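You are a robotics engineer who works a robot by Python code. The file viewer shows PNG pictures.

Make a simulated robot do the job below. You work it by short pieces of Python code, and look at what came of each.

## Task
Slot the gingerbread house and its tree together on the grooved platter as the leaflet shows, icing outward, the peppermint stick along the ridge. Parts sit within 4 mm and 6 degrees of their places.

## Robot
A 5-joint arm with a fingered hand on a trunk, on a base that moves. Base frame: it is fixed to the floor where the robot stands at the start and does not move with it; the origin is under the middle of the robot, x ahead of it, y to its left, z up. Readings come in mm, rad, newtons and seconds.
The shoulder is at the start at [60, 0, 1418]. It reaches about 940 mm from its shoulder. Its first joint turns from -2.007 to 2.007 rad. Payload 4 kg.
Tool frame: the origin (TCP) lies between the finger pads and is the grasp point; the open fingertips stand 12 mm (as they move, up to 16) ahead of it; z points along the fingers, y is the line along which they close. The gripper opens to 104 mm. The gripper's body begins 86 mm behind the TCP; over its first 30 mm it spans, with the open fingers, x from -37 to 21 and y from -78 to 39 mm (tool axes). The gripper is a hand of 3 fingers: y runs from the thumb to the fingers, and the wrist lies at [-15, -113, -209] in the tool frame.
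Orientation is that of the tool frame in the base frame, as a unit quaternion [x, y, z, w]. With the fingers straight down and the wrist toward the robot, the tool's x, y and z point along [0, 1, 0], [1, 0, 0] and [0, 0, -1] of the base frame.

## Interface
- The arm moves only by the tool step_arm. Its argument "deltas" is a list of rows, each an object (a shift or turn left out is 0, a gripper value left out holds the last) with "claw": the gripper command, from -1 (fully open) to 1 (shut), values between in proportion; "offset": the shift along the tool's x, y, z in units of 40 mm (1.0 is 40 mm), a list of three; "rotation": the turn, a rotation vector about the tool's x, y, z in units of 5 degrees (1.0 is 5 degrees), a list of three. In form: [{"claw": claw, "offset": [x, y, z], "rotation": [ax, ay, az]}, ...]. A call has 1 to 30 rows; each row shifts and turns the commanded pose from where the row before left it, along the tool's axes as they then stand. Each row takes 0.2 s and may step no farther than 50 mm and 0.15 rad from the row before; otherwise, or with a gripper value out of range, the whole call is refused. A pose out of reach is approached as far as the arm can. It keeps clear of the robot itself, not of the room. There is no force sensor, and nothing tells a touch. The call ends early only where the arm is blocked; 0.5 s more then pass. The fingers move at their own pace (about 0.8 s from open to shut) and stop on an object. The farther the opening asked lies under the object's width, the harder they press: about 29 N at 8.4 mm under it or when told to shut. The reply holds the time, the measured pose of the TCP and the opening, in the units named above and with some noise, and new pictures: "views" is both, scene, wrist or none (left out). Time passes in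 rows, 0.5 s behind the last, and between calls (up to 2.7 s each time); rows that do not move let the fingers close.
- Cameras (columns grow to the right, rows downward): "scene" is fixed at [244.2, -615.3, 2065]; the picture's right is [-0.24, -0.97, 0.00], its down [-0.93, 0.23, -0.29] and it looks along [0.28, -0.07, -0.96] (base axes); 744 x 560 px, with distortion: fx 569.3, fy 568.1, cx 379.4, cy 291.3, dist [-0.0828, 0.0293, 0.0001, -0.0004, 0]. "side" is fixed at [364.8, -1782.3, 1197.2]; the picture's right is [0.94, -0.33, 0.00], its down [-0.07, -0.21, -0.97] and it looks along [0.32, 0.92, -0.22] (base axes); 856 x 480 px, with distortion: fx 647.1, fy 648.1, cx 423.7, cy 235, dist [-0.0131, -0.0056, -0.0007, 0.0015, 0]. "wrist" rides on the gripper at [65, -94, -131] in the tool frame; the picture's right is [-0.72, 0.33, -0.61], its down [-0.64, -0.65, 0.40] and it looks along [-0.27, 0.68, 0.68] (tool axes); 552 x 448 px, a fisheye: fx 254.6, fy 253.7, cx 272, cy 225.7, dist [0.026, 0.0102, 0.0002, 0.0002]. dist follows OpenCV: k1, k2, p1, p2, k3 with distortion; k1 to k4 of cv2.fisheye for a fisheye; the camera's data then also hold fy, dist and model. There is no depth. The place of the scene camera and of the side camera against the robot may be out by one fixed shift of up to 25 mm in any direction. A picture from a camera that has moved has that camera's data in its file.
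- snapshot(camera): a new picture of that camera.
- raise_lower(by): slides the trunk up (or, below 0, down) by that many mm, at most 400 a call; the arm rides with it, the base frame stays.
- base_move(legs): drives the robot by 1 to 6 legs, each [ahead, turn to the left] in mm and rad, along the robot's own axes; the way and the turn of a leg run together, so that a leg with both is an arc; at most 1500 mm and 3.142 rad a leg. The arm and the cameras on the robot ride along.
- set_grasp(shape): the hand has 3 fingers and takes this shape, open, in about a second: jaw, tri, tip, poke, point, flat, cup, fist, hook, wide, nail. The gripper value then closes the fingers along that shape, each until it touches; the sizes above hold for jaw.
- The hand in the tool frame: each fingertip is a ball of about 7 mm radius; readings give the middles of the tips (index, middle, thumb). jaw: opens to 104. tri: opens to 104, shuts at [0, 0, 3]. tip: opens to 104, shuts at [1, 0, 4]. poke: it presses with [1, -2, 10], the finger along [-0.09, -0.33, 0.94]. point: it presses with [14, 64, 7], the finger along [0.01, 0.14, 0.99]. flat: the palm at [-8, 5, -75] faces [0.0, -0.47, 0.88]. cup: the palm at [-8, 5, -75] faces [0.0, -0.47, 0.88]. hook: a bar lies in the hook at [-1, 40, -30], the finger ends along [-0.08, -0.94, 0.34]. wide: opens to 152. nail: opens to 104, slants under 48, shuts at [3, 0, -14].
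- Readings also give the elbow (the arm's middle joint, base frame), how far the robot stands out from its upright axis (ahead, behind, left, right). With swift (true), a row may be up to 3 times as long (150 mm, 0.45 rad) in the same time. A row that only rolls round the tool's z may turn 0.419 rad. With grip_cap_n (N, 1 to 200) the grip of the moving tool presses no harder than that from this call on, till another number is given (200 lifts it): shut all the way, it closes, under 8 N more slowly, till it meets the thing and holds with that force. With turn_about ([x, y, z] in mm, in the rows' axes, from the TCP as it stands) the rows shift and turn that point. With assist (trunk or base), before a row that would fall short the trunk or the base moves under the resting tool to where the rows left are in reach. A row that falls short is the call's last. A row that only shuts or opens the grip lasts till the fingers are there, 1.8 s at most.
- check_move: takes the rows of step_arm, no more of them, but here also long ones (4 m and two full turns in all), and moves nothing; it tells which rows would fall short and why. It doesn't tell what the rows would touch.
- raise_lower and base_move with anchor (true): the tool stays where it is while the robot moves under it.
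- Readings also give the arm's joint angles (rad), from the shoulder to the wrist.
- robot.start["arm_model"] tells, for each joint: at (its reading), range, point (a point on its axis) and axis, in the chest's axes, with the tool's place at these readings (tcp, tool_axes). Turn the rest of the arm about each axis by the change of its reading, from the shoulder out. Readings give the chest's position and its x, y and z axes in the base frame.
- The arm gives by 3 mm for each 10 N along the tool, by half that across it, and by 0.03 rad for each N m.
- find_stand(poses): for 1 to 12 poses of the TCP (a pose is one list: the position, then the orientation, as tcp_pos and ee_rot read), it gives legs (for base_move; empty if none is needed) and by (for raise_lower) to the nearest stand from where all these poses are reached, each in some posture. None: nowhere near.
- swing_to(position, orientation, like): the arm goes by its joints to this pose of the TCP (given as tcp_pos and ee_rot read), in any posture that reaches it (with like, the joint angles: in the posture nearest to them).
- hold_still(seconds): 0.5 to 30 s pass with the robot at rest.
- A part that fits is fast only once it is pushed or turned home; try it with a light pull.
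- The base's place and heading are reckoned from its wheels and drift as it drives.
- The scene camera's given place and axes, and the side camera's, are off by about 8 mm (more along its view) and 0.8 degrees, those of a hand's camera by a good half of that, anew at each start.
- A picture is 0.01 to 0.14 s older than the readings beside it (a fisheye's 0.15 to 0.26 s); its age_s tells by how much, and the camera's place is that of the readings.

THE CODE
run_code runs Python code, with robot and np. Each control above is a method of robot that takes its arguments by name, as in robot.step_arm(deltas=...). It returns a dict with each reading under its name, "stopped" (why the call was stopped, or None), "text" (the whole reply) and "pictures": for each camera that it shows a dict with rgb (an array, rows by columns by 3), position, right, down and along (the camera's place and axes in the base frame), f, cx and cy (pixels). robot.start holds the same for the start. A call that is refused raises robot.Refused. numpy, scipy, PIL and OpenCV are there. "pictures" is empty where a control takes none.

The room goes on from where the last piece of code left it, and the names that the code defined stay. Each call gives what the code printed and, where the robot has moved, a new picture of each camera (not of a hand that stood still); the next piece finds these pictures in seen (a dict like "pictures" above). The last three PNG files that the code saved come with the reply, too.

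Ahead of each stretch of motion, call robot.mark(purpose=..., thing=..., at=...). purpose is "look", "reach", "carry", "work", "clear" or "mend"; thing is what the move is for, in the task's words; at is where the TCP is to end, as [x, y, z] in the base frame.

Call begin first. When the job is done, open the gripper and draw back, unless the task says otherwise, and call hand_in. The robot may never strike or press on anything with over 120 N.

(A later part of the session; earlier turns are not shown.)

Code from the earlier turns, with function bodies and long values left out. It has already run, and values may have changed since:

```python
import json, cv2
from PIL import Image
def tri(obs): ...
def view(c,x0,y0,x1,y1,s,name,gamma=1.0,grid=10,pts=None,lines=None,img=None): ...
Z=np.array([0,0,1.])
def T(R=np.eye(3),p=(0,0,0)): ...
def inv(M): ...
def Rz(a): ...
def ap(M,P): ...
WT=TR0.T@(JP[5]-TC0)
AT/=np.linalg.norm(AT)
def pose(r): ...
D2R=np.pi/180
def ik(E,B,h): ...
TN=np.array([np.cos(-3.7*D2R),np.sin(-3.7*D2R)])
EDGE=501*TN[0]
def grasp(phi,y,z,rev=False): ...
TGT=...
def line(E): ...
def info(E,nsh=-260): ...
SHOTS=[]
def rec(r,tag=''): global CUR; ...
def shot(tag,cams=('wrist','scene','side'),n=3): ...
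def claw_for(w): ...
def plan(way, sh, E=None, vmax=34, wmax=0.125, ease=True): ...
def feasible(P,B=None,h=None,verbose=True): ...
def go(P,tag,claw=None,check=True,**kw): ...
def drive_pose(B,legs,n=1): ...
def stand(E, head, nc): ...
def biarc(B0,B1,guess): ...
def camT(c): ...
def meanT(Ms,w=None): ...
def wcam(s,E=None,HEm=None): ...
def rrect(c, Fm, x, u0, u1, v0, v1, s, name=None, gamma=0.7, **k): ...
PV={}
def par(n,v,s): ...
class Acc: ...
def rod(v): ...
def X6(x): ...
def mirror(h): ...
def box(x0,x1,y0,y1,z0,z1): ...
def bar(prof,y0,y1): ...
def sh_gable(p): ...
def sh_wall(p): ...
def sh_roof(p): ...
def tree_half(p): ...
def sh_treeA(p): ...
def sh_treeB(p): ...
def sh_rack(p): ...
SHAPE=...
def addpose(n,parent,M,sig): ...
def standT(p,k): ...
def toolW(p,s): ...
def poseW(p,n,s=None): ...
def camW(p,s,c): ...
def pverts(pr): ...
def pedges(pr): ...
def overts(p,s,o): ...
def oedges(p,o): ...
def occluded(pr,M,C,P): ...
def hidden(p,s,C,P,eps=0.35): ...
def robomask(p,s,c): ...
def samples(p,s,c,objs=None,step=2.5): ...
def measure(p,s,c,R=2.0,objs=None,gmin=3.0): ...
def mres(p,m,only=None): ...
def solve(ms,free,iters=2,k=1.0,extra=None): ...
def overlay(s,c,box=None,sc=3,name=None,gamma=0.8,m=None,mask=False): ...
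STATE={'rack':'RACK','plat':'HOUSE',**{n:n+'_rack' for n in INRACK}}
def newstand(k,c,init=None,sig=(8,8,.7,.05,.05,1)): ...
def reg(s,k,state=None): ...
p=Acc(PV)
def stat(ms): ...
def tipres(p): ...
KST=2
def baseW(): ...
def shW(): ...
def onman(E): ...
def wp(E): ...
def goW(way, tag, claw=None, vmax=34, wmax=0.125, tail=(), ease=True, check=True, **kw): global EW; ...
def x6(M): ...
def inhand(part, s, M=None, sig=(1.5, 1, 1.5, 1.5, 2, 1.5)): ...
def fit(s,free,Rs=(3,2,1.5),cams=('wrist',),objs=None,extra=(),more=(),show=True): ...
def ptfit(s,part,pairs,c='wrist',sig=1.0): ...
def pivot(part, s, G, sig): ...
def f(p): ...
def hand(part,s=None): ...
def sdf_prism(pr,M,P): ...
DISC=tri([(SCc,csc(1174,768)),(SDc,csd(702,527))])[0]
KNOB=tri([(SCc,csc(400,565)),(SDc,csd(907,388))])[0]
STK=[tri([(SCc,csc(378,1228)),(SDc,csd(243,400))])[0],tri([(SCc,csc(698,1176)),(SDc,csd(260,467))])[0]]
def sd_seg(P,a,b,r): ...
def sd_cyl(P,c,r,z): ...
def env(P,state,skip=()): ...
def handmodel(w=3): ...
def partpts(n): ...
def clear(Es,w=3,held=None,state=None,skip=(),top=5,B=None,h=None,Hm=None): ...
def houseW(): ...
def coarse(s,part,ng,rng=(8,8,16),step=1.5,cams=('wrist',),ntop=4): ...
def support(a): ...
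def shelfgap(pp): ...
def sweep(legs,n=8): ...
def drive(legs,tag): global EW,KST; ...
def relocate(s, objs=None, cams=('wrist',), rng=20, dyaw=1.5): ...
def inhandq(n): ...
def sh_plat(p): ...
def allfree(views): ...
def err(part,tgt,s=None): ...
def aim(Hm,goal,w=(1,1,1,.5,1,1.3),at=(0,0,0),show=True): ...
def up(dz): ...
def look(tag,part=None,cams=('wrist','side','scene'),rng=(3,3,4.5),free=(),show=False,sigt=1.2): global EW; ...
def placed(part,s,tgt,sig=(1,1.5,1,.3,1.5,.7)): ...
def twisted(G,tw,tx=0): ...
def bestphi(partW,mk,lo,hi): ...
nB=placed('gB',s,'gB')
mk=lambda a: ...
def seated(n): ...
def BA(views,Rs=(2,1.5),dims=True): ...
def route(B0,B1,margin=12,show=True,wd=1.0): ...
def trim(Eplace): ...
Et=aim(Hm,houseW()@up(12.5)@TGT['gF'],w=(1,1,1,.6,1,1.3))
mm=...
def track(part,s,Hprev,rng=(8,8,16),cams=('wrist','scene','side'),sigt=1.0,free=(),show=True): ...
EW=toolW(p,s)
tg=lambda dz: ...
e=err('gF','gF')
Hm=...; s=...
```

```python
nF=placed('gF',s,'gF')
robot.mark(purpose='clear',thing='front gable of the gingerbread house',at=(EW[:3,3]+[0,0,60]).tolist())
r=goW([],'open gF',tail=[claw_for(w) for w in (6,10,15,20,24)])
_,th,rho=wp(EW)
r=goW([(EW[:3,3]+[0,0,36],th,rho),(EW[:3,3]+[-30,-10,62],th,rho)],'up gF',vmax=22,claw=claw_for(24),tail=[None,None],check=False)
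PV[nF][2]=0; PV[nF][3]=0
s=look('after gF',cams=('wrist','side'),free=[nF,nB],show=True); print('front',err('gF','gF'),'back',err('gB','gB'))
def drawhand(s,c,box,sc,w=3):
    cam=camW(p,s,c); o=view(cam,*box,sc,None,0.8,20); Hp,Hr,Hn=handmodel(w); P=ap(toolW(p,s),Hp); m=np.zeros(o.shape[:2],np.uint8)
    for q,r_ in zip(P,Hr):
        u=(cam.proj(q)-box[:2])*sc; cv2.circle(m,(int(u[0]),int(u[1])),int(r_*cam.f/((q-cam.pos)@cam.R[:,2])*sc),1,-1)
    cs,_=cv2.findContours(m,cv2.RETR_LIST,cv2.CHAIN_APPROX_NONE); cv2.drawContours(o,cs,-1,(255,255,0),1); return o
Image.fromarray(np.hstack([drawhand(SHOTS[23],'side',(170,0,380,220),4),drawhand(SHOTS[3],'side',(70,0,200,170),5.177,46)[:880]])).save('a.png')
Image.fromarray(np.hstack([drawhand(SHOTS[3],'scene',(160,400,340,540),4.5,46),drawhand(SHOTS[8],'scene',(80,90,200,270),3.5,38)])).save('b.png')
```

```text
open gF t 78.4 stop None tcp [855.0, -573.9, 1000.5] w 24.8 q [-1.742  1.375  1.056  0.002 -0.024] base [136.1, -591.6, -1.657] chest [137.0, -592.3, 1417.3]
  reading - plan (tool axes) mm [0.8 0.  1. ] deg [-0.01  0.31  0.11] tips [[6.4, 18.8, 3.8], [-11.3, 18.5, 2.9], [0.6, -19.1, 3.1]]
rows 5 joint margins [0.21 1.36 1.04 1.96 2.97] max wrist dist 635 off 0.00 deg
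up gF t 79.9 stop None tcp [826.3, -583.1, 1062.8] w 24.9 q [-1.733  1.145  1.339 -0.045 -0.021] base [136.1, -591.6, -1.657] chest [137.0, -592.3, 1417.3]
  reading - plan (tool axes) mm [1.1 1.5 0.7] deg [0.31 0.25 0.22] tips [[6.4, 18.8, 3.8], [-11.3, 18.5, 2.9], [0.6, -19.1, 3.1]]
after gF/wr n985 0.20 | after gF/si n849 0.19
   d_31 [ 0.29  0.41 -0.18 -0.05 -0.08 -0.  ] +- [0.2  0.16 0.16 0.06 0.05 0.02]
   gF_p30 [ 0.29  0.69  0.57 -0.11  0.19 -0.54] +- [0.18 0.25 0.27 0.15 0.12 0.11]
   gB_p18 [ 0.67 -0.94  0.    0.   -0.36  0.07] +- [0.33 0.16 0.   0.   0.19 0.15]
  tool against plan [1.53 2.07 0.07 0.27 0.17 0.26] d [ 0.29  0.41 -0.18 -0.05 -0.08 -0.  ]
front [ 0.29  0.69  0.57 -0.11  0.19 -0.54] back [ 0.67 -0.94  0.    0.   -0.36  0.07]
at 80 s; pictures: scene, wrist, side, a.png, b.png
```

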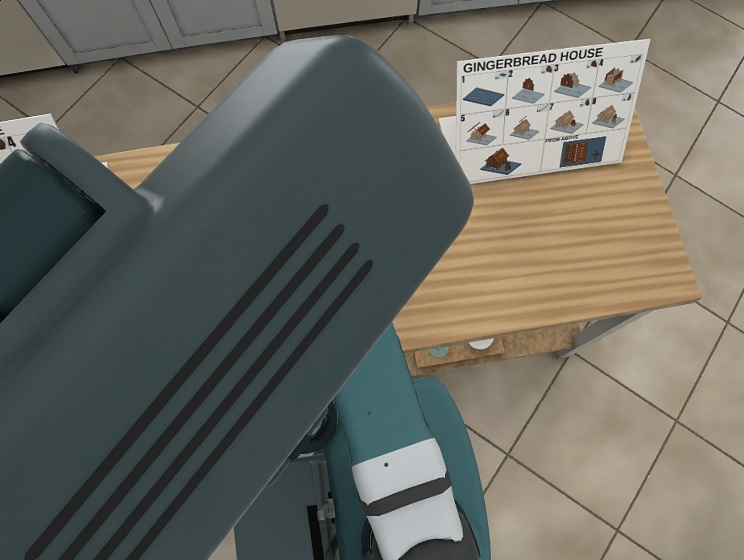

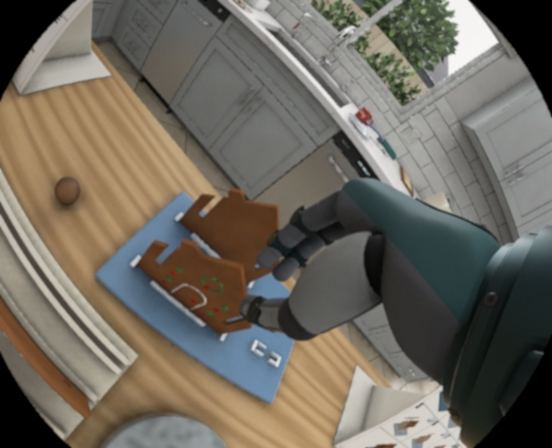

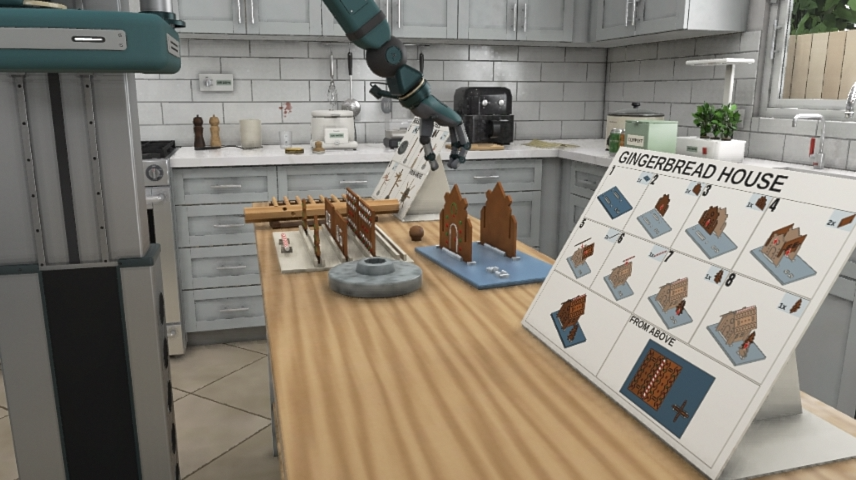

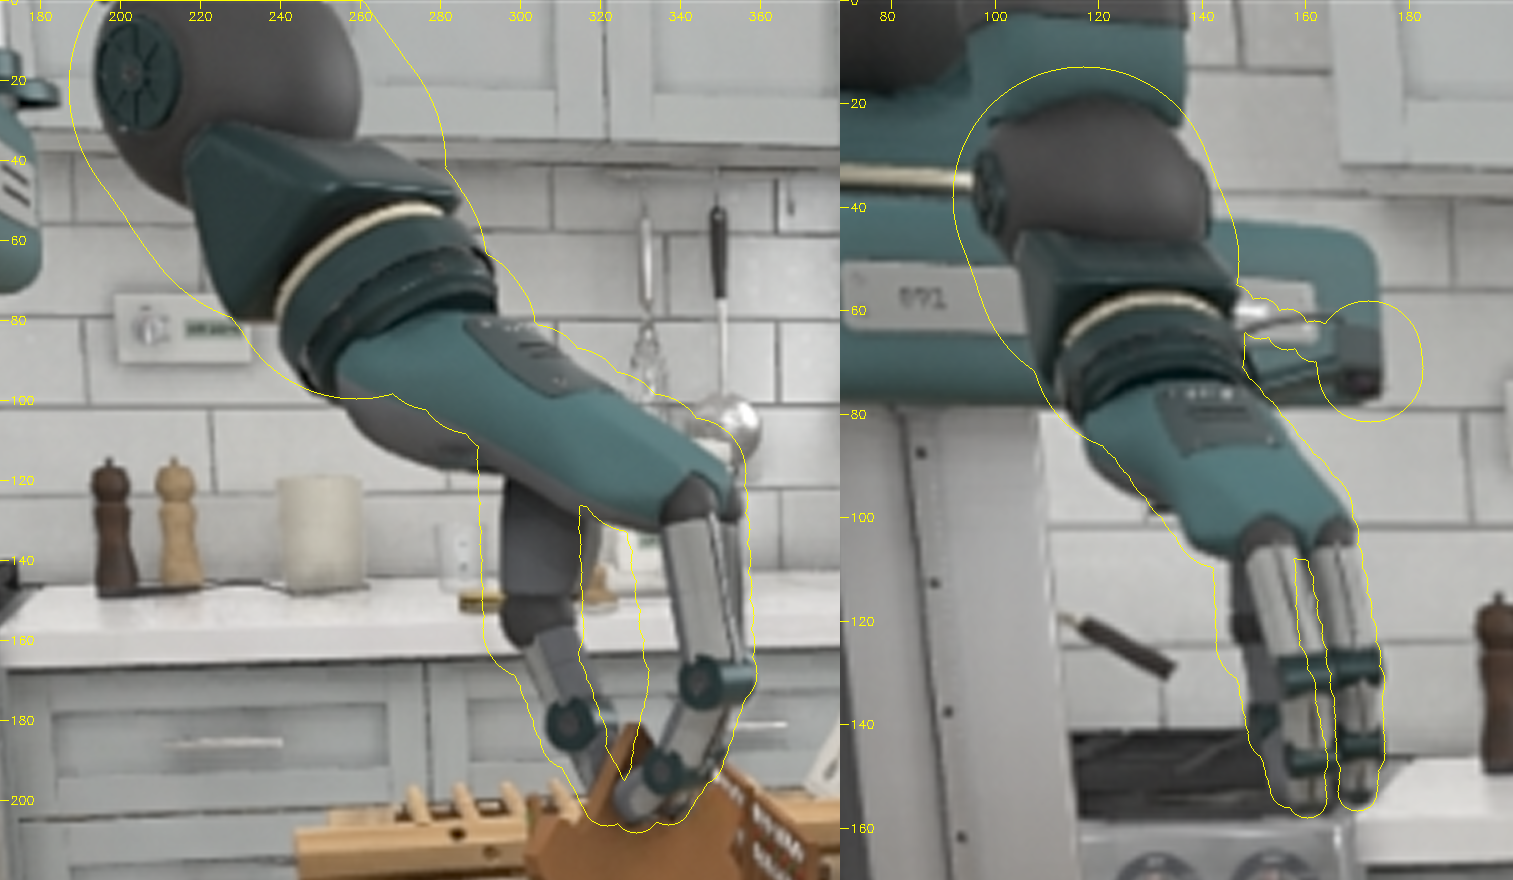

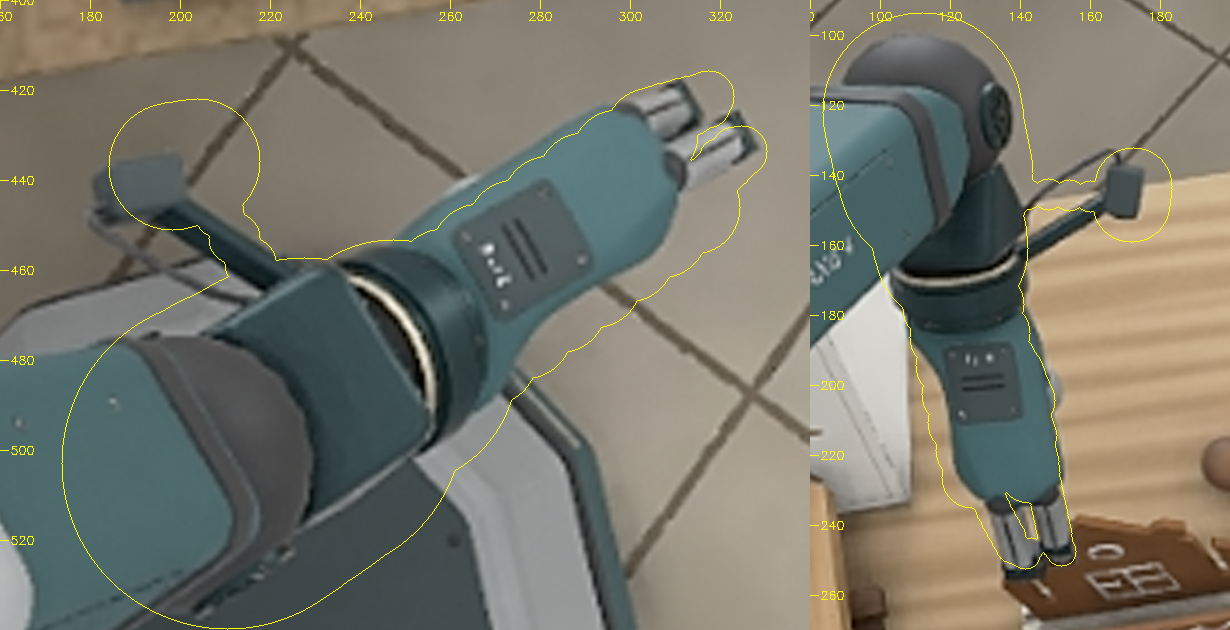

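```python
seated(nF)
def handmodel(w=3):
    g=max(w,3)/2; C=[]
    for nm,xt,xb in(('index',6,12),('middle',-11,-16)):
        C+=[(nm,[xt,6+g,3],[xt+(xb-xt)*.15,16+g*.9,-9],7),(nm,[xt+(xb-xt)*.15,16+g*.9,-9],[xt+(xb-xt)*.45,27+g*.6,-33],8.3),(nm,[xt+(xb-xt)*.45,27+g*.6,-33],[xb,27,-82],9.5)]
    C+=[('thumb',[0,-6.5-g,2],[0,-17-g*.85,-16],7.5),('thumb',[0,-17-g*.85,-16],[0,-28-g*.5,-48],10),('thumb',[0,-28-g*.5,-48],[5,-28,-97],15)]
    C+=[('palm',[6,23,-90],[5,-45,-128],15),('palm',[-14,23,-90],[-24,-45,-128],15),('palm',[-20,-35,-115],[-22,-55,-125],19)]
    ey=np.cross(AT,[1,0,0]); ring=lambda d,R:[WT+AT*d+R*(np.cos(a)*np.array([1,0,0])+np.sin(a)*ey) for a in np.linspace(0,2*np.pi,9)]
    for d,R in((80,25),(62,27)):
        q=ring(d,R); C+=[('ring',a,b,10) for a,b in zip(q,q[1:])]
    C+=[('wrist',WT+AT*25,WT,44),('cam',[69,-95,-138],[72,-103,-146],14),('cam',[70,-98,-142],[12,-75,-155],7)]
    P=np.concatenate([np.linspace(a,b,7) for n,a,b,r in C]); return P,np.repeat([c[3] for c in C],7),np.repeat([c[0] for c in C],7)
WL,WH=PV['wall'][:2]
def endgrasp(phi,L,inner,ztop,tw=0,tx=0):
    # fingers come in over the end; the inner fingertip lies `inner` from the end, the upper one at height ztop
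    G=twisted(grasp(phi,0,0),tw,tx); tp=ap(G,[[6,8,3],[-11,8,3]]); sg=np.sign(phi)
    y=-sg*(L-inner)-sg*(sg*tp[:,1]).max(); z=ztop-tp[:,2].max(); G=T(p=[0,y,z])@G
    return G
def tipsin(G,L): 
    tp=ap(G,[[6,8,3],[-11,8,3],[0,-7,2]]); return 'from end %s z %s'%((L-abs(tp[:,1])).round(1),tp[:,2].round(0))
def study(part,tgt,G,L,gone=(),nsh=-265,hh=1200,w=14,st=None):
    print(part,tgt,tipsin(G,L)); st={k:v for k,v in (st or STATE).items() if k not in gone and k!=part}
    for nm,E in(('pick ',poseW(p,part+'_rack')@G),('place',houseW()@TGT[tgt]@G)):
        w_,d_=line(E); hd=np.arctan2(d_[1],d_[0]); B=stand(E,hd,nsh-60*d_@TN); print(' ',nm,info(E,nsh),end=''); clear([E],w=w,state=st,top=4,B=B,h=hh)
for ph in(52,56,60,65,75,85): study('wB','wL',endgrasp(ph,WL,9,78,3,3),WL)
for ph in(-60,-65,-70,-75,-80): study('wA','wR',endgrasp(ph,WL,9,78,3,3),WL)
```

```text
wB wL from end [ 9.  -1.5  4.7] z [78. 65. 73.]
  pick  psi  40.1 th 115.9 roll   60.9 reach  430 wrist z 1048 shoulder  173  -971  clear: index-rB 16.5@0, middle-rB 21.1@0, thumb-tB 25.9@0, middle-rack 44.3@0
  place psi -42.5 th 116.5 roll   61.5 reach  578 wrist z 1052 shoulder  235    -3  clear: index-gF 0.7@0, thumb-gF 4.7@0, middle-gF 11.1@0, ring-rB 13.9@0
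wB wL from end [ 9.  -0.5  5. ] z [78. 64. 72.]
  pick  psi  41.4 th 113.1 roll   64.1 reach  440 wrist z 1036 shoulder  171  -992  clear: index-rB 17.3@0, middle-rB 21.0@0, thumb-tB 25.6@0, middle-rack 43.6@0
  place psi -41.2 th 113.6 roll   64.6 reach  559 wrist z 1039 shoulder  234   -26  clear: index-gF 0.7@0, ring-rB 4.0@0, thumb-gF 4.3@0, middle-gF 10.2@0
wB wL from end [9.  0.5 5.4] z [78. 63. 72.]
  pick  psi  42.6 th 110.2 roll   67.0 reach  450 wrist z 1023 shoulder  170 -1011  clear: index-rB 18.0@0, middle-rB 20.9@0, thumb-tB 25.3@0, middle-rack 43.0@0
  place psi -40.1 th 110.7 roll   67.6 reach  544 wrist z 1026 shoulder  233   -45  clear: ring-rB -6.0@0, index-gF 0.8@0, palm-rB 3.2@0, thumb-gF 3.9@0
wB wL from end [9.  1.8 5.9] z [78. 63. 72.]
  pick  psi  43.8 th 106.6 roll   70.6 reach  460 wrist z 1005 shoulder  169 -1031  clear: index-rB 18.9@0, middle-rB 20.7@0, thumb-tB 24.7@0, middle-rack 42.3@0
  place psi -38.9 th 107.1 roll   71.2 reach  529 wrist z 1009 shoulder  231   -63  clear: ring-rB -12.2@0, palm-rB -1.8@0, index-gF 0.8@0, wrist-rB 3.2@0
wB wL from end [9.  4.6 7. ] z [78. 62. 72.]
  pick  psi  45.4 th  99.1 roll   77.4 reach  476 wrist z  970 shoulder  167 -1059  clear: index-rB 19.9@0, middle-rB 20.2@0, thumb-tB 23.7@0, palm-disc 29.7@0
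  place psi -37.3 th  99.6 roll   78.0 reach  510 wrist z  974 shoulder  230   -86  clear: ring-rB -12.8@0, palm-rB -4.0@0, wrist-rB -0.7@0, index-gF 0.9@0
wB wL from end [9.  7.5 8.2] z [78. 61. 71.]
  pick  psi  46.1 th  91.5 roll   83.9 reach  483 wrist z  934 shoulder  166 -1071  clear: ring-disc 9.9@0, palm-disc 12.7@0, middle-rB 19.5@0, index-rB 20.1@0
  place psi -36.7 th  91.9 roll   84.5 reach  504 wrist z  938 shoulder  229   -94  clear: ring-rB -12.4@0, cam-rB -3.3@0, forearm-wA -3.0@0, palm-rB -2.4@0
wA wR from end [0.5 9.  3.7] z [63. 78. 69.]
  pick  psi -49.1 th 114.5 roll  -71.9 reach  447 wrist z 1058 shoulder  254   292  clear: middle-rA 17.3@0, cam-post 20.8@0, index-rA 22.1@0, thumb-tA 25.7@0
  place psi  48.1 th 114.3 roll  -71.6 reach  809 wrist z 1060 shoulder  148 -1352  clear: middle-gF 0.2@0, thumb-gF 3.9@0, index-gF 8.7@0, cam-disc 44.1@0
wA wR from end [1.8 9.  4.5] z [63. 78. 69.]
  pick  psi -50.5 th 110.9 roll  -75.6 reach  458 wrist z 1043 shoulder  256   317  clear: cam-post 8.7@0, middle-rA 18.1@0, index-rA 21.9@0, thumb-tA 25.1@0
  place psi  46.6 th 110.7 roll  -75.4 reach  770 wrist z 1044 shoulder  151 -1310  clear: middle-gF 0.2@0, thumb-gF 3.1@0, index-gF 7.3@0, cam-disc 30.7@0
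wA wR from end [3.2 9.  5.3] z [62. 78. 68.]
  pick  psi -51.7 th 107.2 roll  -79.2 reach  468 wrist z 1027 shoulder  257   338  clear: cam-post -3.2@0, middle-rA 18.5@0, index-rA 21.6@0, thumb-tA 24.6@0
  place psi  45.5 th 107.1 roll  -79.0 reach  740 wrist z 1028 shoulder  153 -1278  clear: middle-gF 0.2@0, thumb-gF 2.3@0, index-gF 6.0@0, cam-disc 17.3@0
wA wR from end [4.6 9.  6.2] z [62. 78. 68.]
  pick  psi -52.6 th 103.5 roll  -82.7 reach  476 wrist z 1010 shoulder  258   356  clear: cam-post -14.0@0, middle-rA 18.7@0, index-rA 21.3@0, thumb-tA 24.0@0
  place psi  44.6 th 103.3 roll  -82.4 reach  717 wrist z 1011 shoulder  154 -1254  clear: middle-gF 0.2@0, thumb-gF 1.5@0, cam-disc 3.5@0, index-gF 4.5@0
wA wR from end [6.1 9.  7. ] z [61. 78. 68.]
  pick  psi -53.2 th  99.7 roll  -86.0 reach  483 wrist z  992 shoulder  259   369  clear: cam-post -21.6@0, middle-rA 18.8@0, cam-table 19.2@0, palm-post 20.9@0
  place psi  43.9 th  99.5 roll  -85.8 reach  701 wrist z  994 shoulder  155 -1237  clear: cam-disc -10.1@0, middle-gF 0.2@0, thumb-gF 0.7@0, index-gF 3.1@0
at 80 s; pictures: none, as the robot has not moved
```

```python
for ph in(-62,-66,-70,-73): study('wB','wR',endgrasp(ph,WL,9.5,79,3,3),WL,nsh=-220,hh=1160)
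for ph in(54,57,60,75): study('wA','wL',endgrasp(ph,WL,9.5,79,3,3),WL,gone=('wB',),hh=1160)
print('between the gables')
for ph,y in((45,20),(50,30),(55,34),(58,34)):
    for tw in(0,3): study('wA','wL',twisted(grasp(ph,y,73),tw,3),WL,gone=('wB',),nsh=-218,hh=1200)
```

```text
wB wR from end [1.5 9.5 4.5] z [64. 79. 70.]
  pick  psi -49.5 th 112.4 roll  -72.6 reach  383 wrist z 1051 shoulder  285    70  clear: palm-wA 11.9@0, index-wA 13.4@0, index-rA 13.5@0, middle-rA 14.4@0
  place psi  47.5 th 112.9 roll  -73.2 reach  721 wrist z 1055 shoulder  198 -1281  clear: middle-gF -0.3@0, thumb-gF 3.1@0, index-gF 7.6@0, cam-disc 39.7@0
wB wR from end [2.6 9.5 5.2] z [63. 79. 70.]
  pick  psi -50.6 th 109.5 roll  -75.6 reach  391 wrist z 1039 shoulder  286    88  clear: palm-wA 5.3@0, index-wA 11.5@0, index-rA 13.4@0, middle-rA 14.1@0
  place psi  46.4 th 110.0 roll  -76.1 reach  694 wrist z 1042 shoulder  200 -1253  clear: middle-gF -0.3@0, thumb-gF 2.5@0, index-gF 6.6@0, cam-disc 29.0@0
wB wR from end [3.7 9.5 5.8] z [63. 79. 69.]
  pick  psi -51.6 th 106.6 roll  -78.5 reach  399 wrist z 1026 shoulder  287   104  clear: palm-wA -1.4@0, index-wA 10.0@0, index-rA 13.4@0, middle-rA 13.8@0
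  place psi  45.5 th 107.1 roll  -79.0 reach  672 wrist z 1029 shoulder  201 -1229  clear: middle-gF -0.3@0, thumb-gF 1.8@0, index-gF 5.5@0, cam-disc 18.3@0
wB wR from end [4.5 9.5 6.3] z [63. 79. 69.]
  pick  psi -52.1 th 104.3 roll  -80.6 reach  403 wrist z 1016 shoulder  288   114  clear: palm-wA -6.3@0, index-wA 9.9@0, ring-tA 13.1@0, index-rA 13.5@0
  place psi  44.9 th 104.8 roll  -81.1 reach  658 wrist z 1019 shoulder  202 -1215  clear: middle-gF -0.3@0, thumb-gF 1.4@0, index-gF 4.6@0, cam-disc 10.1@0
wA wL from end [ 9.5 -0.5  5.3] z [79. 65. 74.]
  pick  psi  41.2 th 115.2 roll   63.3 reach  442 wrist z 1045 shoulder  183  -809  clear: middle-rB 12.9@0, index-rA 16.2@0, index-rB 17.4@0, palm-rB 20.7@0
  place psi -41.8 th 115.0 roll   63.1 reach  569 wrist z 1047 shoulder  235   -15  clear: index-gF 0.2@0, thumb-gF 4.0@0, ring-rB 10.0@0, middle-gF 10.2@0
wA wL from end [9.5 0.3 5.6] z [79. 65. 73.]
  pick  psi  42.1 th 113.1 roll   65.6 reach  449 wrist z 1036 shoulder  182  -824  clear: middle-rB 12.9@0, index-rB 16.6@0, index-rA 16.8@0, ring-tB 16.9@0
  place psi -40.9 th 112.9 roll   65.4 reach  556 wrist z 1037 shoulder  233   -31  clear: index-gF 0.3@0, ring-rB 2.5@0, thumb-gF 3.7@0, palm-rB 9.4@0
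wA wL from end [9.5 1.  5.9] z [79. 64. 73.]
  pick  psi  42.9 th 110.9 roll   67.8 reach  456 wrist z 1026 shoulder  181  -838  clear: ring-tB 10.4@0, middle-rB 12.9@0, index-rB 16.0@0, index-rA 17.4@0
  place psi -40.1 th 110.7 roll   67.6 reach  545 wrist z 1027 shoulder  233   -44  clear: ring-rB -5.0@0, index-gF 0.3@0, thumb-gF 3.4@0, palm-rB 4.2@0
wA wL from end [9.5 5.1 7.5] z [79. 63. 73.]
  pick  psi  45.6 th  99.7 roll   78.2 reach  480 wrist z  973 shoulder  178  -884  clear: ring-tB -12.3@0, palm-tB -1.5@0, wrist-tB 11.5@0, middle-rB 13.0@0
  place psi -37.3 th  99.6 roll   78.0 reach  510 wrist z  975 shoulder  230   -86  clear: ring-rB -12.3@0, palm-rB -3.5@0, wrist-rB -1.2@0, index-gF 0.4@0
between the gables
wA wL from end [42.5 54.5 46.9] z [75. 63. 71.]
  pick  psi  36.4 th 123.0 roll   57.4 reach  347 wrist z 1074 shoulder  243  -617  clear: middle-rA 13.1@0, index-rA 13.2@0, thumb-tA 23.2@0, palm-rA 25.5@0
  place psi -46.6 th 122.8 roll   57.3 reach  693 wrist z 1076 shoulder  290   116  clear: palm-gF -11.3@0, middle-gF -8.7@0, index-gF 12.2@0, index-gB 14.0@0
wA wL from end [42.2 54.2 47.2] z [76. 64. 71.]
  pick  psi  37.7 th 121.4 roll   55.8 reach  355 wrist z 1069 shoulder  242  -633  clear: middle-rA 12.5@0, index-rA 13.7@0, thumb-tA 23.3@0, palm-rA 25.3@0
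  place psi -45.3 th 121.2 roll   55.7 reach  673 wrist z 1071 shoulder  288    90  clear: palm-gF -10.9@0, middle-gF -7.9@0, index-gF 13.0@0, index-gB 13.6@0
wA wL from end [32.7 43.7 36.8] z [76. 63. 71.]
  pick  psi  38.7 th 119.7 roll   61.8 reach  359 wrist z 1060 shoulder  241  -637  clear: middle-rA 13.1@0, index-rA 13.2@0, thumb-tA 19.7@0, palm-rA 22.3@0
  place psi -44.3 th 119.5 roll   61.7 reach  667 wrist z 1062 shoulder  288    79  clear: palm-gF -17.1@0, middle-gF -7.4@0, index-gB 4.3@0, thumb-gB 7.3@0
wA wL from end [32.5 43.4 37. ] z [76. 63. 71.]
  pick  psi  39.8 th 118.0 roll   60.1 reach  367 wrist z 1055 shoulder  240  -651  clear: middle-rA 12.5@0, index-rA 13.7@0, thumb-tA 19.8@0, palm-rA 22.0@0
  place psi -43.2 th 117.8 roll   59.9 reach  652 wrist z 1057 shoulder  286    58  clear: palm-gF -16.1@0, middle-gF -6.6@0, index-gB 3.9@0, thumb-gB 7.7@0
wA wL from end [29.  38.8 32.6] z [76. 63. 72.]
  pick  psi  40.6 th 116.3 roll   65.9 reach  371 wrist z 1045 shoulder  240  -659  clear: middle-rA 13.1@0, index-rA 13.2@0, thumb-tA 18.8@0, palm-rA 19.9@0
  place psi -42.4 th 116.1 roll   65.8 reach  642 wrist z 1047 shoulder  285    45  clear: palm-gF -17.5@0, middle-gF -6.7@0, index-gB 0.6@0, thumb-gB 3.1@0
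wA wL from end [28.8 38.5 32.8] z [77. 63. 71.]
  pick  psi  41.5 th 114.5 roll   64.0 reach  378 wrist z 1040 shoulder  239  -672  clear: middle-rA 12.5@0, index-rA 13.7@0, thumb-tA 18.9@0, palm-rA 19.4@0
  place psi -41.5 th 114.3 roll   63.9 reach  629 wrist z 1042 shoulder  284    28  clear: palm-gF -16.9@0, middle-gF -6.0@0, index-gB 0.2@0, thumb-gB 3.5@0
wA wL from end [29.2 38.2 32.6] z [77. 62. 72.]
  pick  psi  41.6 th 114.1 roll   68.3 reach  377 wrist z 1036 shoulder  239  -673  clear: middle-rA 13.1@0, index-rA 13.2@0, thumb-tA 18.8@0, palm-rA 19.0@0
  place psi -41.4 th 114.0 roll   68.1 reach  626 wrist z 1038 shoulder  284    27  clear: palm-gF -16.2@0, middle-gF -8.4@0, index-gB 0.8@0, thumb-gB 3.1@0
wA wL from end [29.  38.  32.8] z [77. 63. 71.]
  pick  psi  42.4 th 112.4 roll   66.3 reach  384 wrist z 1030 shoulder  238  -685  clear: middle-rA 12.5@0, index-rA 13.7@0, palm-rA 18.5@0, thumb-tA 18.8@0
  place psi -40.6 th 112.2 roll   66.2 reach  616 wrist z 1032 shoulder  283    12  clear: palm-gF -16.7@0, middle-gF -7.7@0, index-gB 0.4@0, thumb-gB 3.4@0
at 80 s; pictures: none, as the robot has not moved
```

```python
def octo(a,b,r,rot):
    e=(b-a)/np.linalg.norm(b-a); u=np.cross(Z,e); u/=np.linalg.norm(u); v=np.cross(e,u)
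    C=[r*(np.cos(t)*u+np.sin(t)*v) for t in rot*D2R+np.arange(9)*np.pi/4]
    return [np.array([a+c,b+c]) for c in C[:8]]+[np.array([a+c for c in C]),np.array([b+c for c in C])]
c0=camW(p,SHOTS[0],'wrist'); c2=camW(p,SHOTS[0],'scene'); c3=camW(p,SHOTS[0],'side')
a,e=tri([(c0,[145,187.5]),(c2,[99,408.5]),(c3,[245.5,214])]); print(a,e)
b,e=tri([(c2,[78,232]),(camW(p,SHOTS[4],'wrist'),[82,162]),(camW(p,SHOTS[6],'wrist'),[110,366])]); print(b,e)
PA=a.copy(); PB=np.r_[c2.onz([78,232],a[2])]; print(PA,PB); L=octo(PA,PB,21,0)
Image.fromarray(np.hstack([view(c0,100,80,190,220,5,lines=L),view(c3,235,180,375,240,5,lines=L).repeat(1,0).tolist() and np.pad(view(c3,235,180,375,240,5,lines=L),((0,400),(0,0),(0,0))),view(camW(p,SHOTS[4],'wrist'),0,140,120,420,2.5,lines=L)])).save('a.png')
def cambox(s,c,half=22,sc=12):
    cam=camW(p,s,c); M=camT(camW(p,s,'wrist')); u=cam.proj(M[:3,3]); k=np.linalg.norm(M[:3,3]-cam.pos)/cam.f; h=32/k
    Vb=np.array([[x,y,z] for z in(-22,0) for x,y in((-11,-9),(11,-9),(11,9),(-11,9))]); Vw=ap(M,Vb)
    return view(cam,u[0]-h,u[1]-h,u[0]+h,u[1]+h,400/(2*h),None,0.6,0,lines=[Vw[[0,1,2,3,0,4,5,6,7,4]],Vw[[1,5]],Vw[[2,6]],Vw[[3,7]]])[:398,:398]
Image.fromarray(np.hstack([cambox(SHOTS[3],'scene'),cambox(SHOTS[8],'scene'),cambox(SHOTS[23],'scene'),cambox(SHOTS[31],'side')])).save('b.png')
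```

```text
[475.183 -90.525 896.456] [array([ 0.1, -0.9]), array([ 0. , -0.5]), array([-0.6,  0.4])]
[882.39  -76.409 890.446] [array([-1. ,  0.6]), array([ 0.8, -0.6]), array([-0.1, -1.2])]
[475.183 -90.525 896.456] [880.124 -81.603 896.456]
Traceback (most recent call last):
  File "code57", line 10, in <module>
    Image.fromarray(np.hstack([view(c0,100,80,190,220,5,lines=L),view(c3,235,180,375,240,5,lines=L).repeat(1,0).tolist() and np.pad(view(c3,235,180,375,240,5,lines=L),((0,400),(0,0),(0,0))),view(camW(p,SHOTS[4],'wrist'),0,140,120,420,2.5,lines=L)])).save('a.png')
                               ~~~~^^^^^^^^^^^^^^^^^^^^^^^^^^^^^
TypeError: view() missing 1 required positional argument: 'name'
at 80 s; pictures: none, as the robot has not moved
```

```python
def side_by_side(ims,name):
    h=max(i.shape[0] for i in ims); Image.fromarray(np.hstack([np.pad(i,((0,h-i.shape[0]),(0,0),(0,0))) for i in ims])).save(name)
side_by_side([view(c0,100,80,190,220,5,None,lines=L),view(c3,235,180,375,240,5,None,lines=L),view(camW(p,SHOTS[4],'wrist'),0,140,120,420,2.5,None,lines=L)],'a.png')
def cambox(s,c):
    cam=camW(p,s,c); M=camT(camW(p,s,'wrist')); u=cam.proj(M[:3,3]); k=np.linalg.norm(M[:3,3]-cam.pos)/cam.f; h=36/k
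    Vb=np.array([[x,y,z] for z in(-22,0) for x,y in((-11,-9),(11,-9),(11,9),(-11,9))]); Vw=ap(M,Vb)
    return view(cam,u[0]-h,u[1]-h,u[0]+h,u[1]+h,400/(2*h),None,0.6,0,lines=[Vw[[0,1,2,3,0,4,5,6,7,4]],Vw[[1,5]],Vw[[2,6]],Vw[[3,7]]])
side_by_side([cambox(SHOTS[3],'scene'),cambox(SHOTS[8],'scene'),cambox(SHOTS[23],'scene'),cambox(SHOTS[31],'side')],'b.png')
```

```text
at 80 s; pictures: a.png, b.png
```

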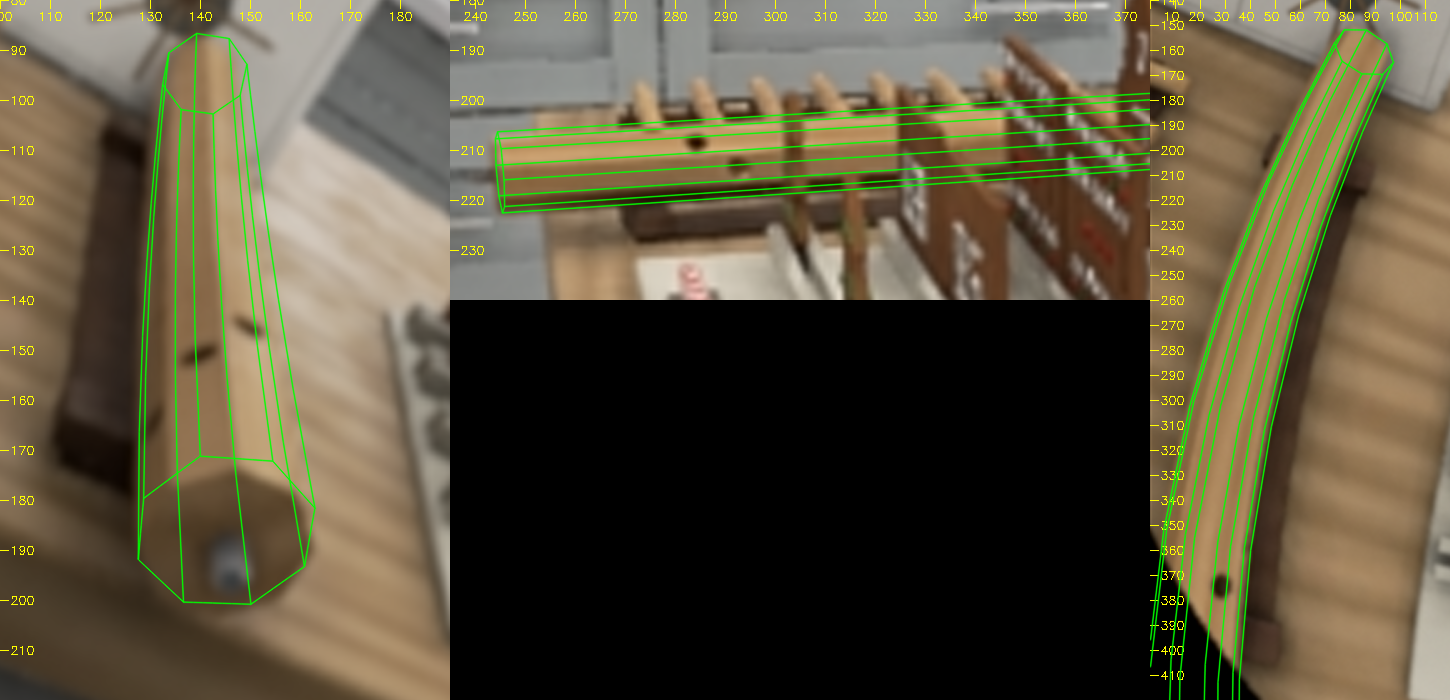

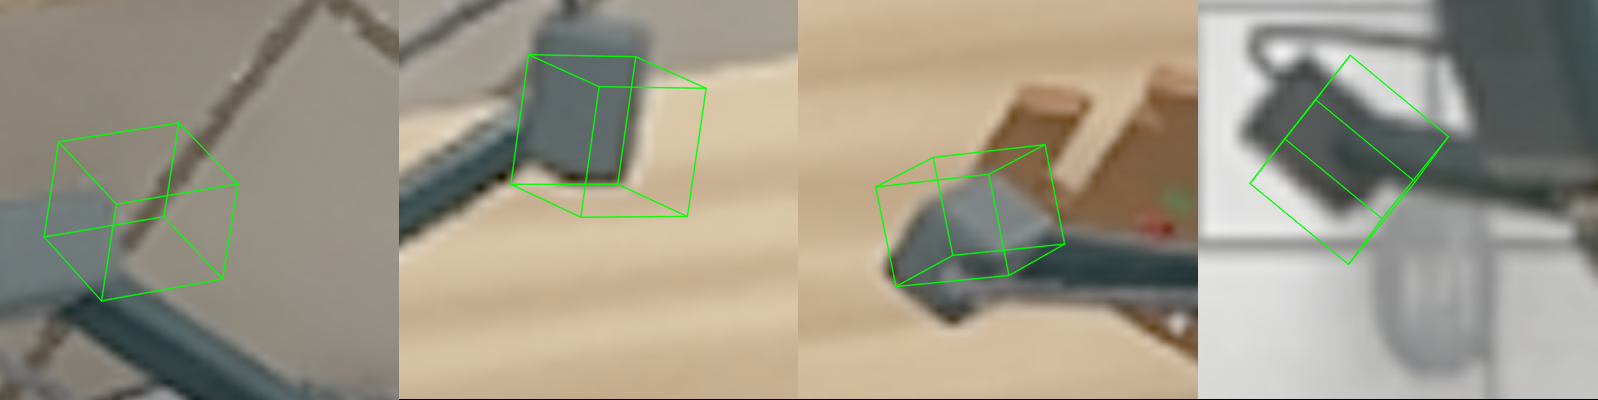

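```python
print('stove / cabinet foot',c3.onz([[60,365],[185,353],[265,338]],0))
_hm=handmodel
def handmodel(w=3):
    P,r,n=_hm(w); k=n!='cam'; C=np.r_[np.linspace([66,-97,-136],[69,-114,-153],5),np.linspace([64,-102,-143],[12,-75,-155],7)]
    return np.r_[P[k],C],np.r_[r[k],[12.5]*5,[7]*7],np.r_[n[k],['cam']*12]
def env(P,state,skip=()):
    o={'table':np.where(P[:,:2]@TN-EDGE>-60,P[:,2]-863,999),'disc':np.minimum(sd_cyl(P,DISC,86,893),sd_cyl(P,DISC,36,DISC[2]+1)),'knob':np.linalg.norm(P-KNOB,axis=1)-18,'post':sd_seg(P,PA,PB,20.5),
       'leaflet':np.where((P[:,1]<-900)|(P[:,1]>-170),(np.where(P[:,1]<-900,805,875)+0.065*(P[:,1]-np.where(P[:,1]<-900,-950,-130))-P[:,0])*0.87+(P[:,2]-865)*0.49,999)}
    if STK is not None: o['stick']=sd_seg(P,STK[0],STK[1],5)
    for n,pn in state.items():
        if n in skip: continue
        M=poseW(p,pn,SHOTS[-1]) if isinstance(pn,str) else pn; o[n]=np.min([sdf_prism(pr,M,P) for pr in SHAPE[n](p)],0)
    return {k:v for k,v in o.items() if k not in skip}
for ph,tw in((-70,0),(-70,3),(-70,6),(-72,3)): study('wA','wR',endgrasp(ph,WL,9.5,79,tw,3),WL,nsh=-218,hh=1100)
G_wA=endgrasp(-70,WL,9.5,79,3,3); Epick=poseW(p,'wA_rack')@G_wA
B0,h=baseW(); B1=stand(Epick,-92*D2R,-338); print(B0,B1,ik(Epick,B1,1100),shelfgap(B1[None])); legs=route(B0,B1,10)
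```

```text
stove / cabinet foot [[-284.294 1320.482    0.   ]
 [ 250.307 1285.043    0.   ]
 [ 627.299 1356.599    0.   ]]
wA wR from end [3.7 9.5 5.5] z [63. 79. 69.]
  pick  psi -52.1 th 105.3 roll  -77.0 reach  400 wrist z 1021 shoulder  301   289  clear: cam-post -1.8@0, middle-rA 18.8@0, index-rA 20.9@0, thumb-tA 24.4@0
  place psi  45.0 th 105.2 roll  -76.8 reach  660 wrist z 1023 shoulder  204 -1219  clear: middle-gF -0.4@0, thumb-gF 2.2@0, index-gF 5.4@0, cam-disc 16.3@0
wA wR from end [3.7 9.5 5.8] z [63. 79. 69.]
  pick  psi -51.7 th 107.2 roll  -79.2 reach  398 wrist z 1028 shoulder  301   283  clear: cam-post 1.7@0, middle-rA 18.3@0, index-rA 21.4@0, thumb-tA 24.6@0
  place psi  45.5 th 107.1 roll  -79.0 reach  669 wrist z 1029 shoulder  203 -1227  clear: middle-gF -0.3@0, thumb-gF 1.8@0, index-gF 5.5@0, cam-disc 22.0@0
wA wR from end [3.7 9.5 6.1] z [63. 79. 70.]
  pick  psi -51.3 th 109.1 roll  -81.4 reach  397 wrist z 1034 shoulder  301   279  clear: cam-post 5.9@0, middle-rA 17.9@0, index-rA 22.0@0, thumb-tA 24.9@0
  place psi  45.8 th 109.0 roll  -81.2 reach  677 wrist z 1036 shoulder  203 -1235  clear: middle-gF -0.2@0, thumb-gF 1.5@0, index-gF 5.5@0, cam-disc 27.8@0
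wA wR from end [4.3 9.5 6.1] z [63. 79. 69.]
  pick  psi -52.0 th 105.7 roll  -80.6 reach  401 wrist z 1021 shoulder  301   290  clear: cam-post -3.1@0, middle-rA 18.5@0, index-rA 21.3@0, thumb-tA 24.3@0
  place psi  45.1 th 105.6 roll  -80.4 reach  660 wrist z 1023 shoulder  204 -1218  clear: middle-gF -0.3@0, thumb-gF 1.5@0, index-gF 4.9@0, cam-disc 16.7@0
[ 141.962 -586.61    -1.64 ] [193.423 481.38   -1.606] (array([-0.704,  0.979,  1.4  , -0.508, -1.383]), np.float64(579.1142989123846), np.float64(7.450066322063349e-05)) [39.77]
legs [[-475.0, 1.3], [-595.0, 0.6]] min shelf gap 24 headings -94..-92
at 80 s; pictures: none, as the robot has not moved
```

```python
def TB(B): return T(Rz(B[2]),[B[0],B[1],0])
def checkgo(way,tag,need,w=24,held=None,vmax=40,wmax=0.125,skip=(),**kw):
    Pp=plan([wp(a) if isinstance(a,np.ndarray) else a for a in way],shW(),onman(EW),vmax,wmax); B,h=baseW()
    c=clear(Pp,w=w,held=held,B=B,h=h,skip=skip); assert c>need,'too close'
    return goW(way,tag,vmax=vmax,wmax=wmax,check=False,**kw)
G_wA=endgrasp(-68,WL,9.5,79,6,3); Epick=poseW(p,'wA_rack')@G_wA; study('wA','wR',G_wA,WL,nsh=-218,hh=1100)
B0,h=baseW(); B1=stand(Epick,-92*D2R,-338); legs=route(B0,B1,10); legs=legs.sum(0,keepdims=True); print(legs,drive_pose(B0,legs),B1)
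Ecar=TB(B0)@inv(TB(B1))@up(125)@Epick; print(Ecar[:3,3])
robot.mark(purpose='reach',thing='side wall of the gingerbread house',at=Epick[:3,3].tolist())
r=checkgo([Ecar],'arm for wA',25,claw=claw_for(24))
assert clear(sweep(legs,25),w=24)>25
r=drive(legs,'drive4'); print(B1,baseW())
r=rec(robot.raise_lower(by=-310,anchor=True),'trunk'); print(r['text'])
EW=standT(p,KST)@pose(r); r=rec(robot.hold_still(seconds=0.5),'hold'); s=reg(shot('over wA'),KST); relocate(s,rng=24,dyaw=1.5); EW=toolW(p,s); print(baseW())
overlay(s,'wrist',None,2.5,'a.png')
```

```text
wA wR from end [3.2 9.5 5.8] z [63. 79. 70.]
  pick  psi -50.8 th 110.6 roll  -80.0 reach  394 wrist z 1041 shoulder  300   271  clear: cam-post 10.8@0, middle-rA 17.8@0, index-rA 22.1@0, thumb-tA 25.1@0
  place psi  46.3 th 110.4 roll  -79.7 reach  689 wrist z 1042 shoulder  202 -1247  clear: middle-gF -0.2@0, thumb-gF 1.7@0, index-gF 6.1@0, cam-disc 32.9@0
legs [[-467.0, 1.3], [-586.0, 0.6]] min shelf gap 24 headings -94..-92
[[-1053.089     0.034]] [[196.744 465.001  -1.606]] [192.378 465.219  -1.606]
[  584.171 -1287.569  1063.047]
  clear: index-gF 40.9@0, middle-gF 49.3@0, thumb-gF 63.3@0, index-gB 113.6@0, middle-gB 116.6@0
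rows 21 joint margins [0.25 1.31 0.81 1.3  1.61] max wrist dist 621 off 0.00 deg
arm for wA t 84.6 stop None tcp [565.1, -1299.4, 1063.3] w 24.9 q [-0.714  1.389  1.178 -0.641 -1.395] base [136.1, -591.6, -1.657] chest [136.9, -592.3, 1417.3]
  reading - plan (tool axes) mm [-0.1 -4.5  0.4] deg [ 0.17 -0.22  0.24] tips [[6.4, 18.8, 3.8], [-11.3, 18.5, 2.9], [0.6, -19.1, 3.1]]
  clear: index-rB 79.8@17, index-rA 79.9@21, middle-rB 94.9@17, middle-rA 95.1@21, cam-tB 95.9@14
drive4 t 89.9 stop None tcp [654.8, -224.6, 1063.4] w 24.9 q [-0.714  1.389  1.176 -0.641 -1.395] base [208.2, 468.9, -1.626] chest [204.5, 471.5, 1418.0]
[192.378 465.219  -1.606] (array([194.12 , 477.197,  -1.612]), np.float64(1418.0))
trunk t 95.2 stop None tcp [653.6, -224.4, 1063.6] w 24.9 q [-0.714  0.723  1.457 -0.255 -1.395] base [208.2, 468.6, -1.627] chest [205.4, 470.4, 1108.2]
time: 95.2
tcp_pos: [653.6, -224.4, 1063.6]
ee_rot: [0.572, 0.6, -0.418, 0.371]
grip_width: 24.9
shape: jaw
fingertips: [[6.4, 18.8, 3.8], [-11.3, 18.5, 2.9], [0.6, -19.1, 3.1]]
joint angles: [-0.714, 0.723, 0.0, 1.457, 0.0, -0.255, -1.395]
elbow: [355.2, 210.8, 1338.9]
trunk travel left (down, up): [-621.0, 369.0]
robot x, y, heading: [208.2, 468.6, -1.627]
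stands out: [687.0, 286.0, 544.0, 326.0]
chest position: [205.4, 470.4, 1108.2]
chest axes: [[-0.0555, -0.9985, -0.0001], [0.9985, -0.0555, -0.0003], [0.0003, -0.0001, 1.0]]
hold t 95.7 stop None tcp [653.4, -224.3, 1063.3] w 24.9 q [-0.714  0.723  1.457 -0.255 -1.395] base [208.2, 468.6, -1.627] chest [205.3, 470.5, 1108.3]
relocate [ 0.5  10.   -4.   -0.75] 1447
over wA/wr n1397 0.24
   d_32 [-0.04  0.01 -0.01  0.05 -0.02 -0.06] +- [0.49 0.6  0.58 0.11 0.04 0.06]
   stand5 [-0.64  2.7   0.03 -0.    0.01  0.61] +- [1.66 1.26 0.43 0.03 0.04 0.12]
(array([204.826, 473.302,  -1.616]), np.float64(1108.3287564982184))
at 96 s; pictures: scene, wrist, side, a.png
```

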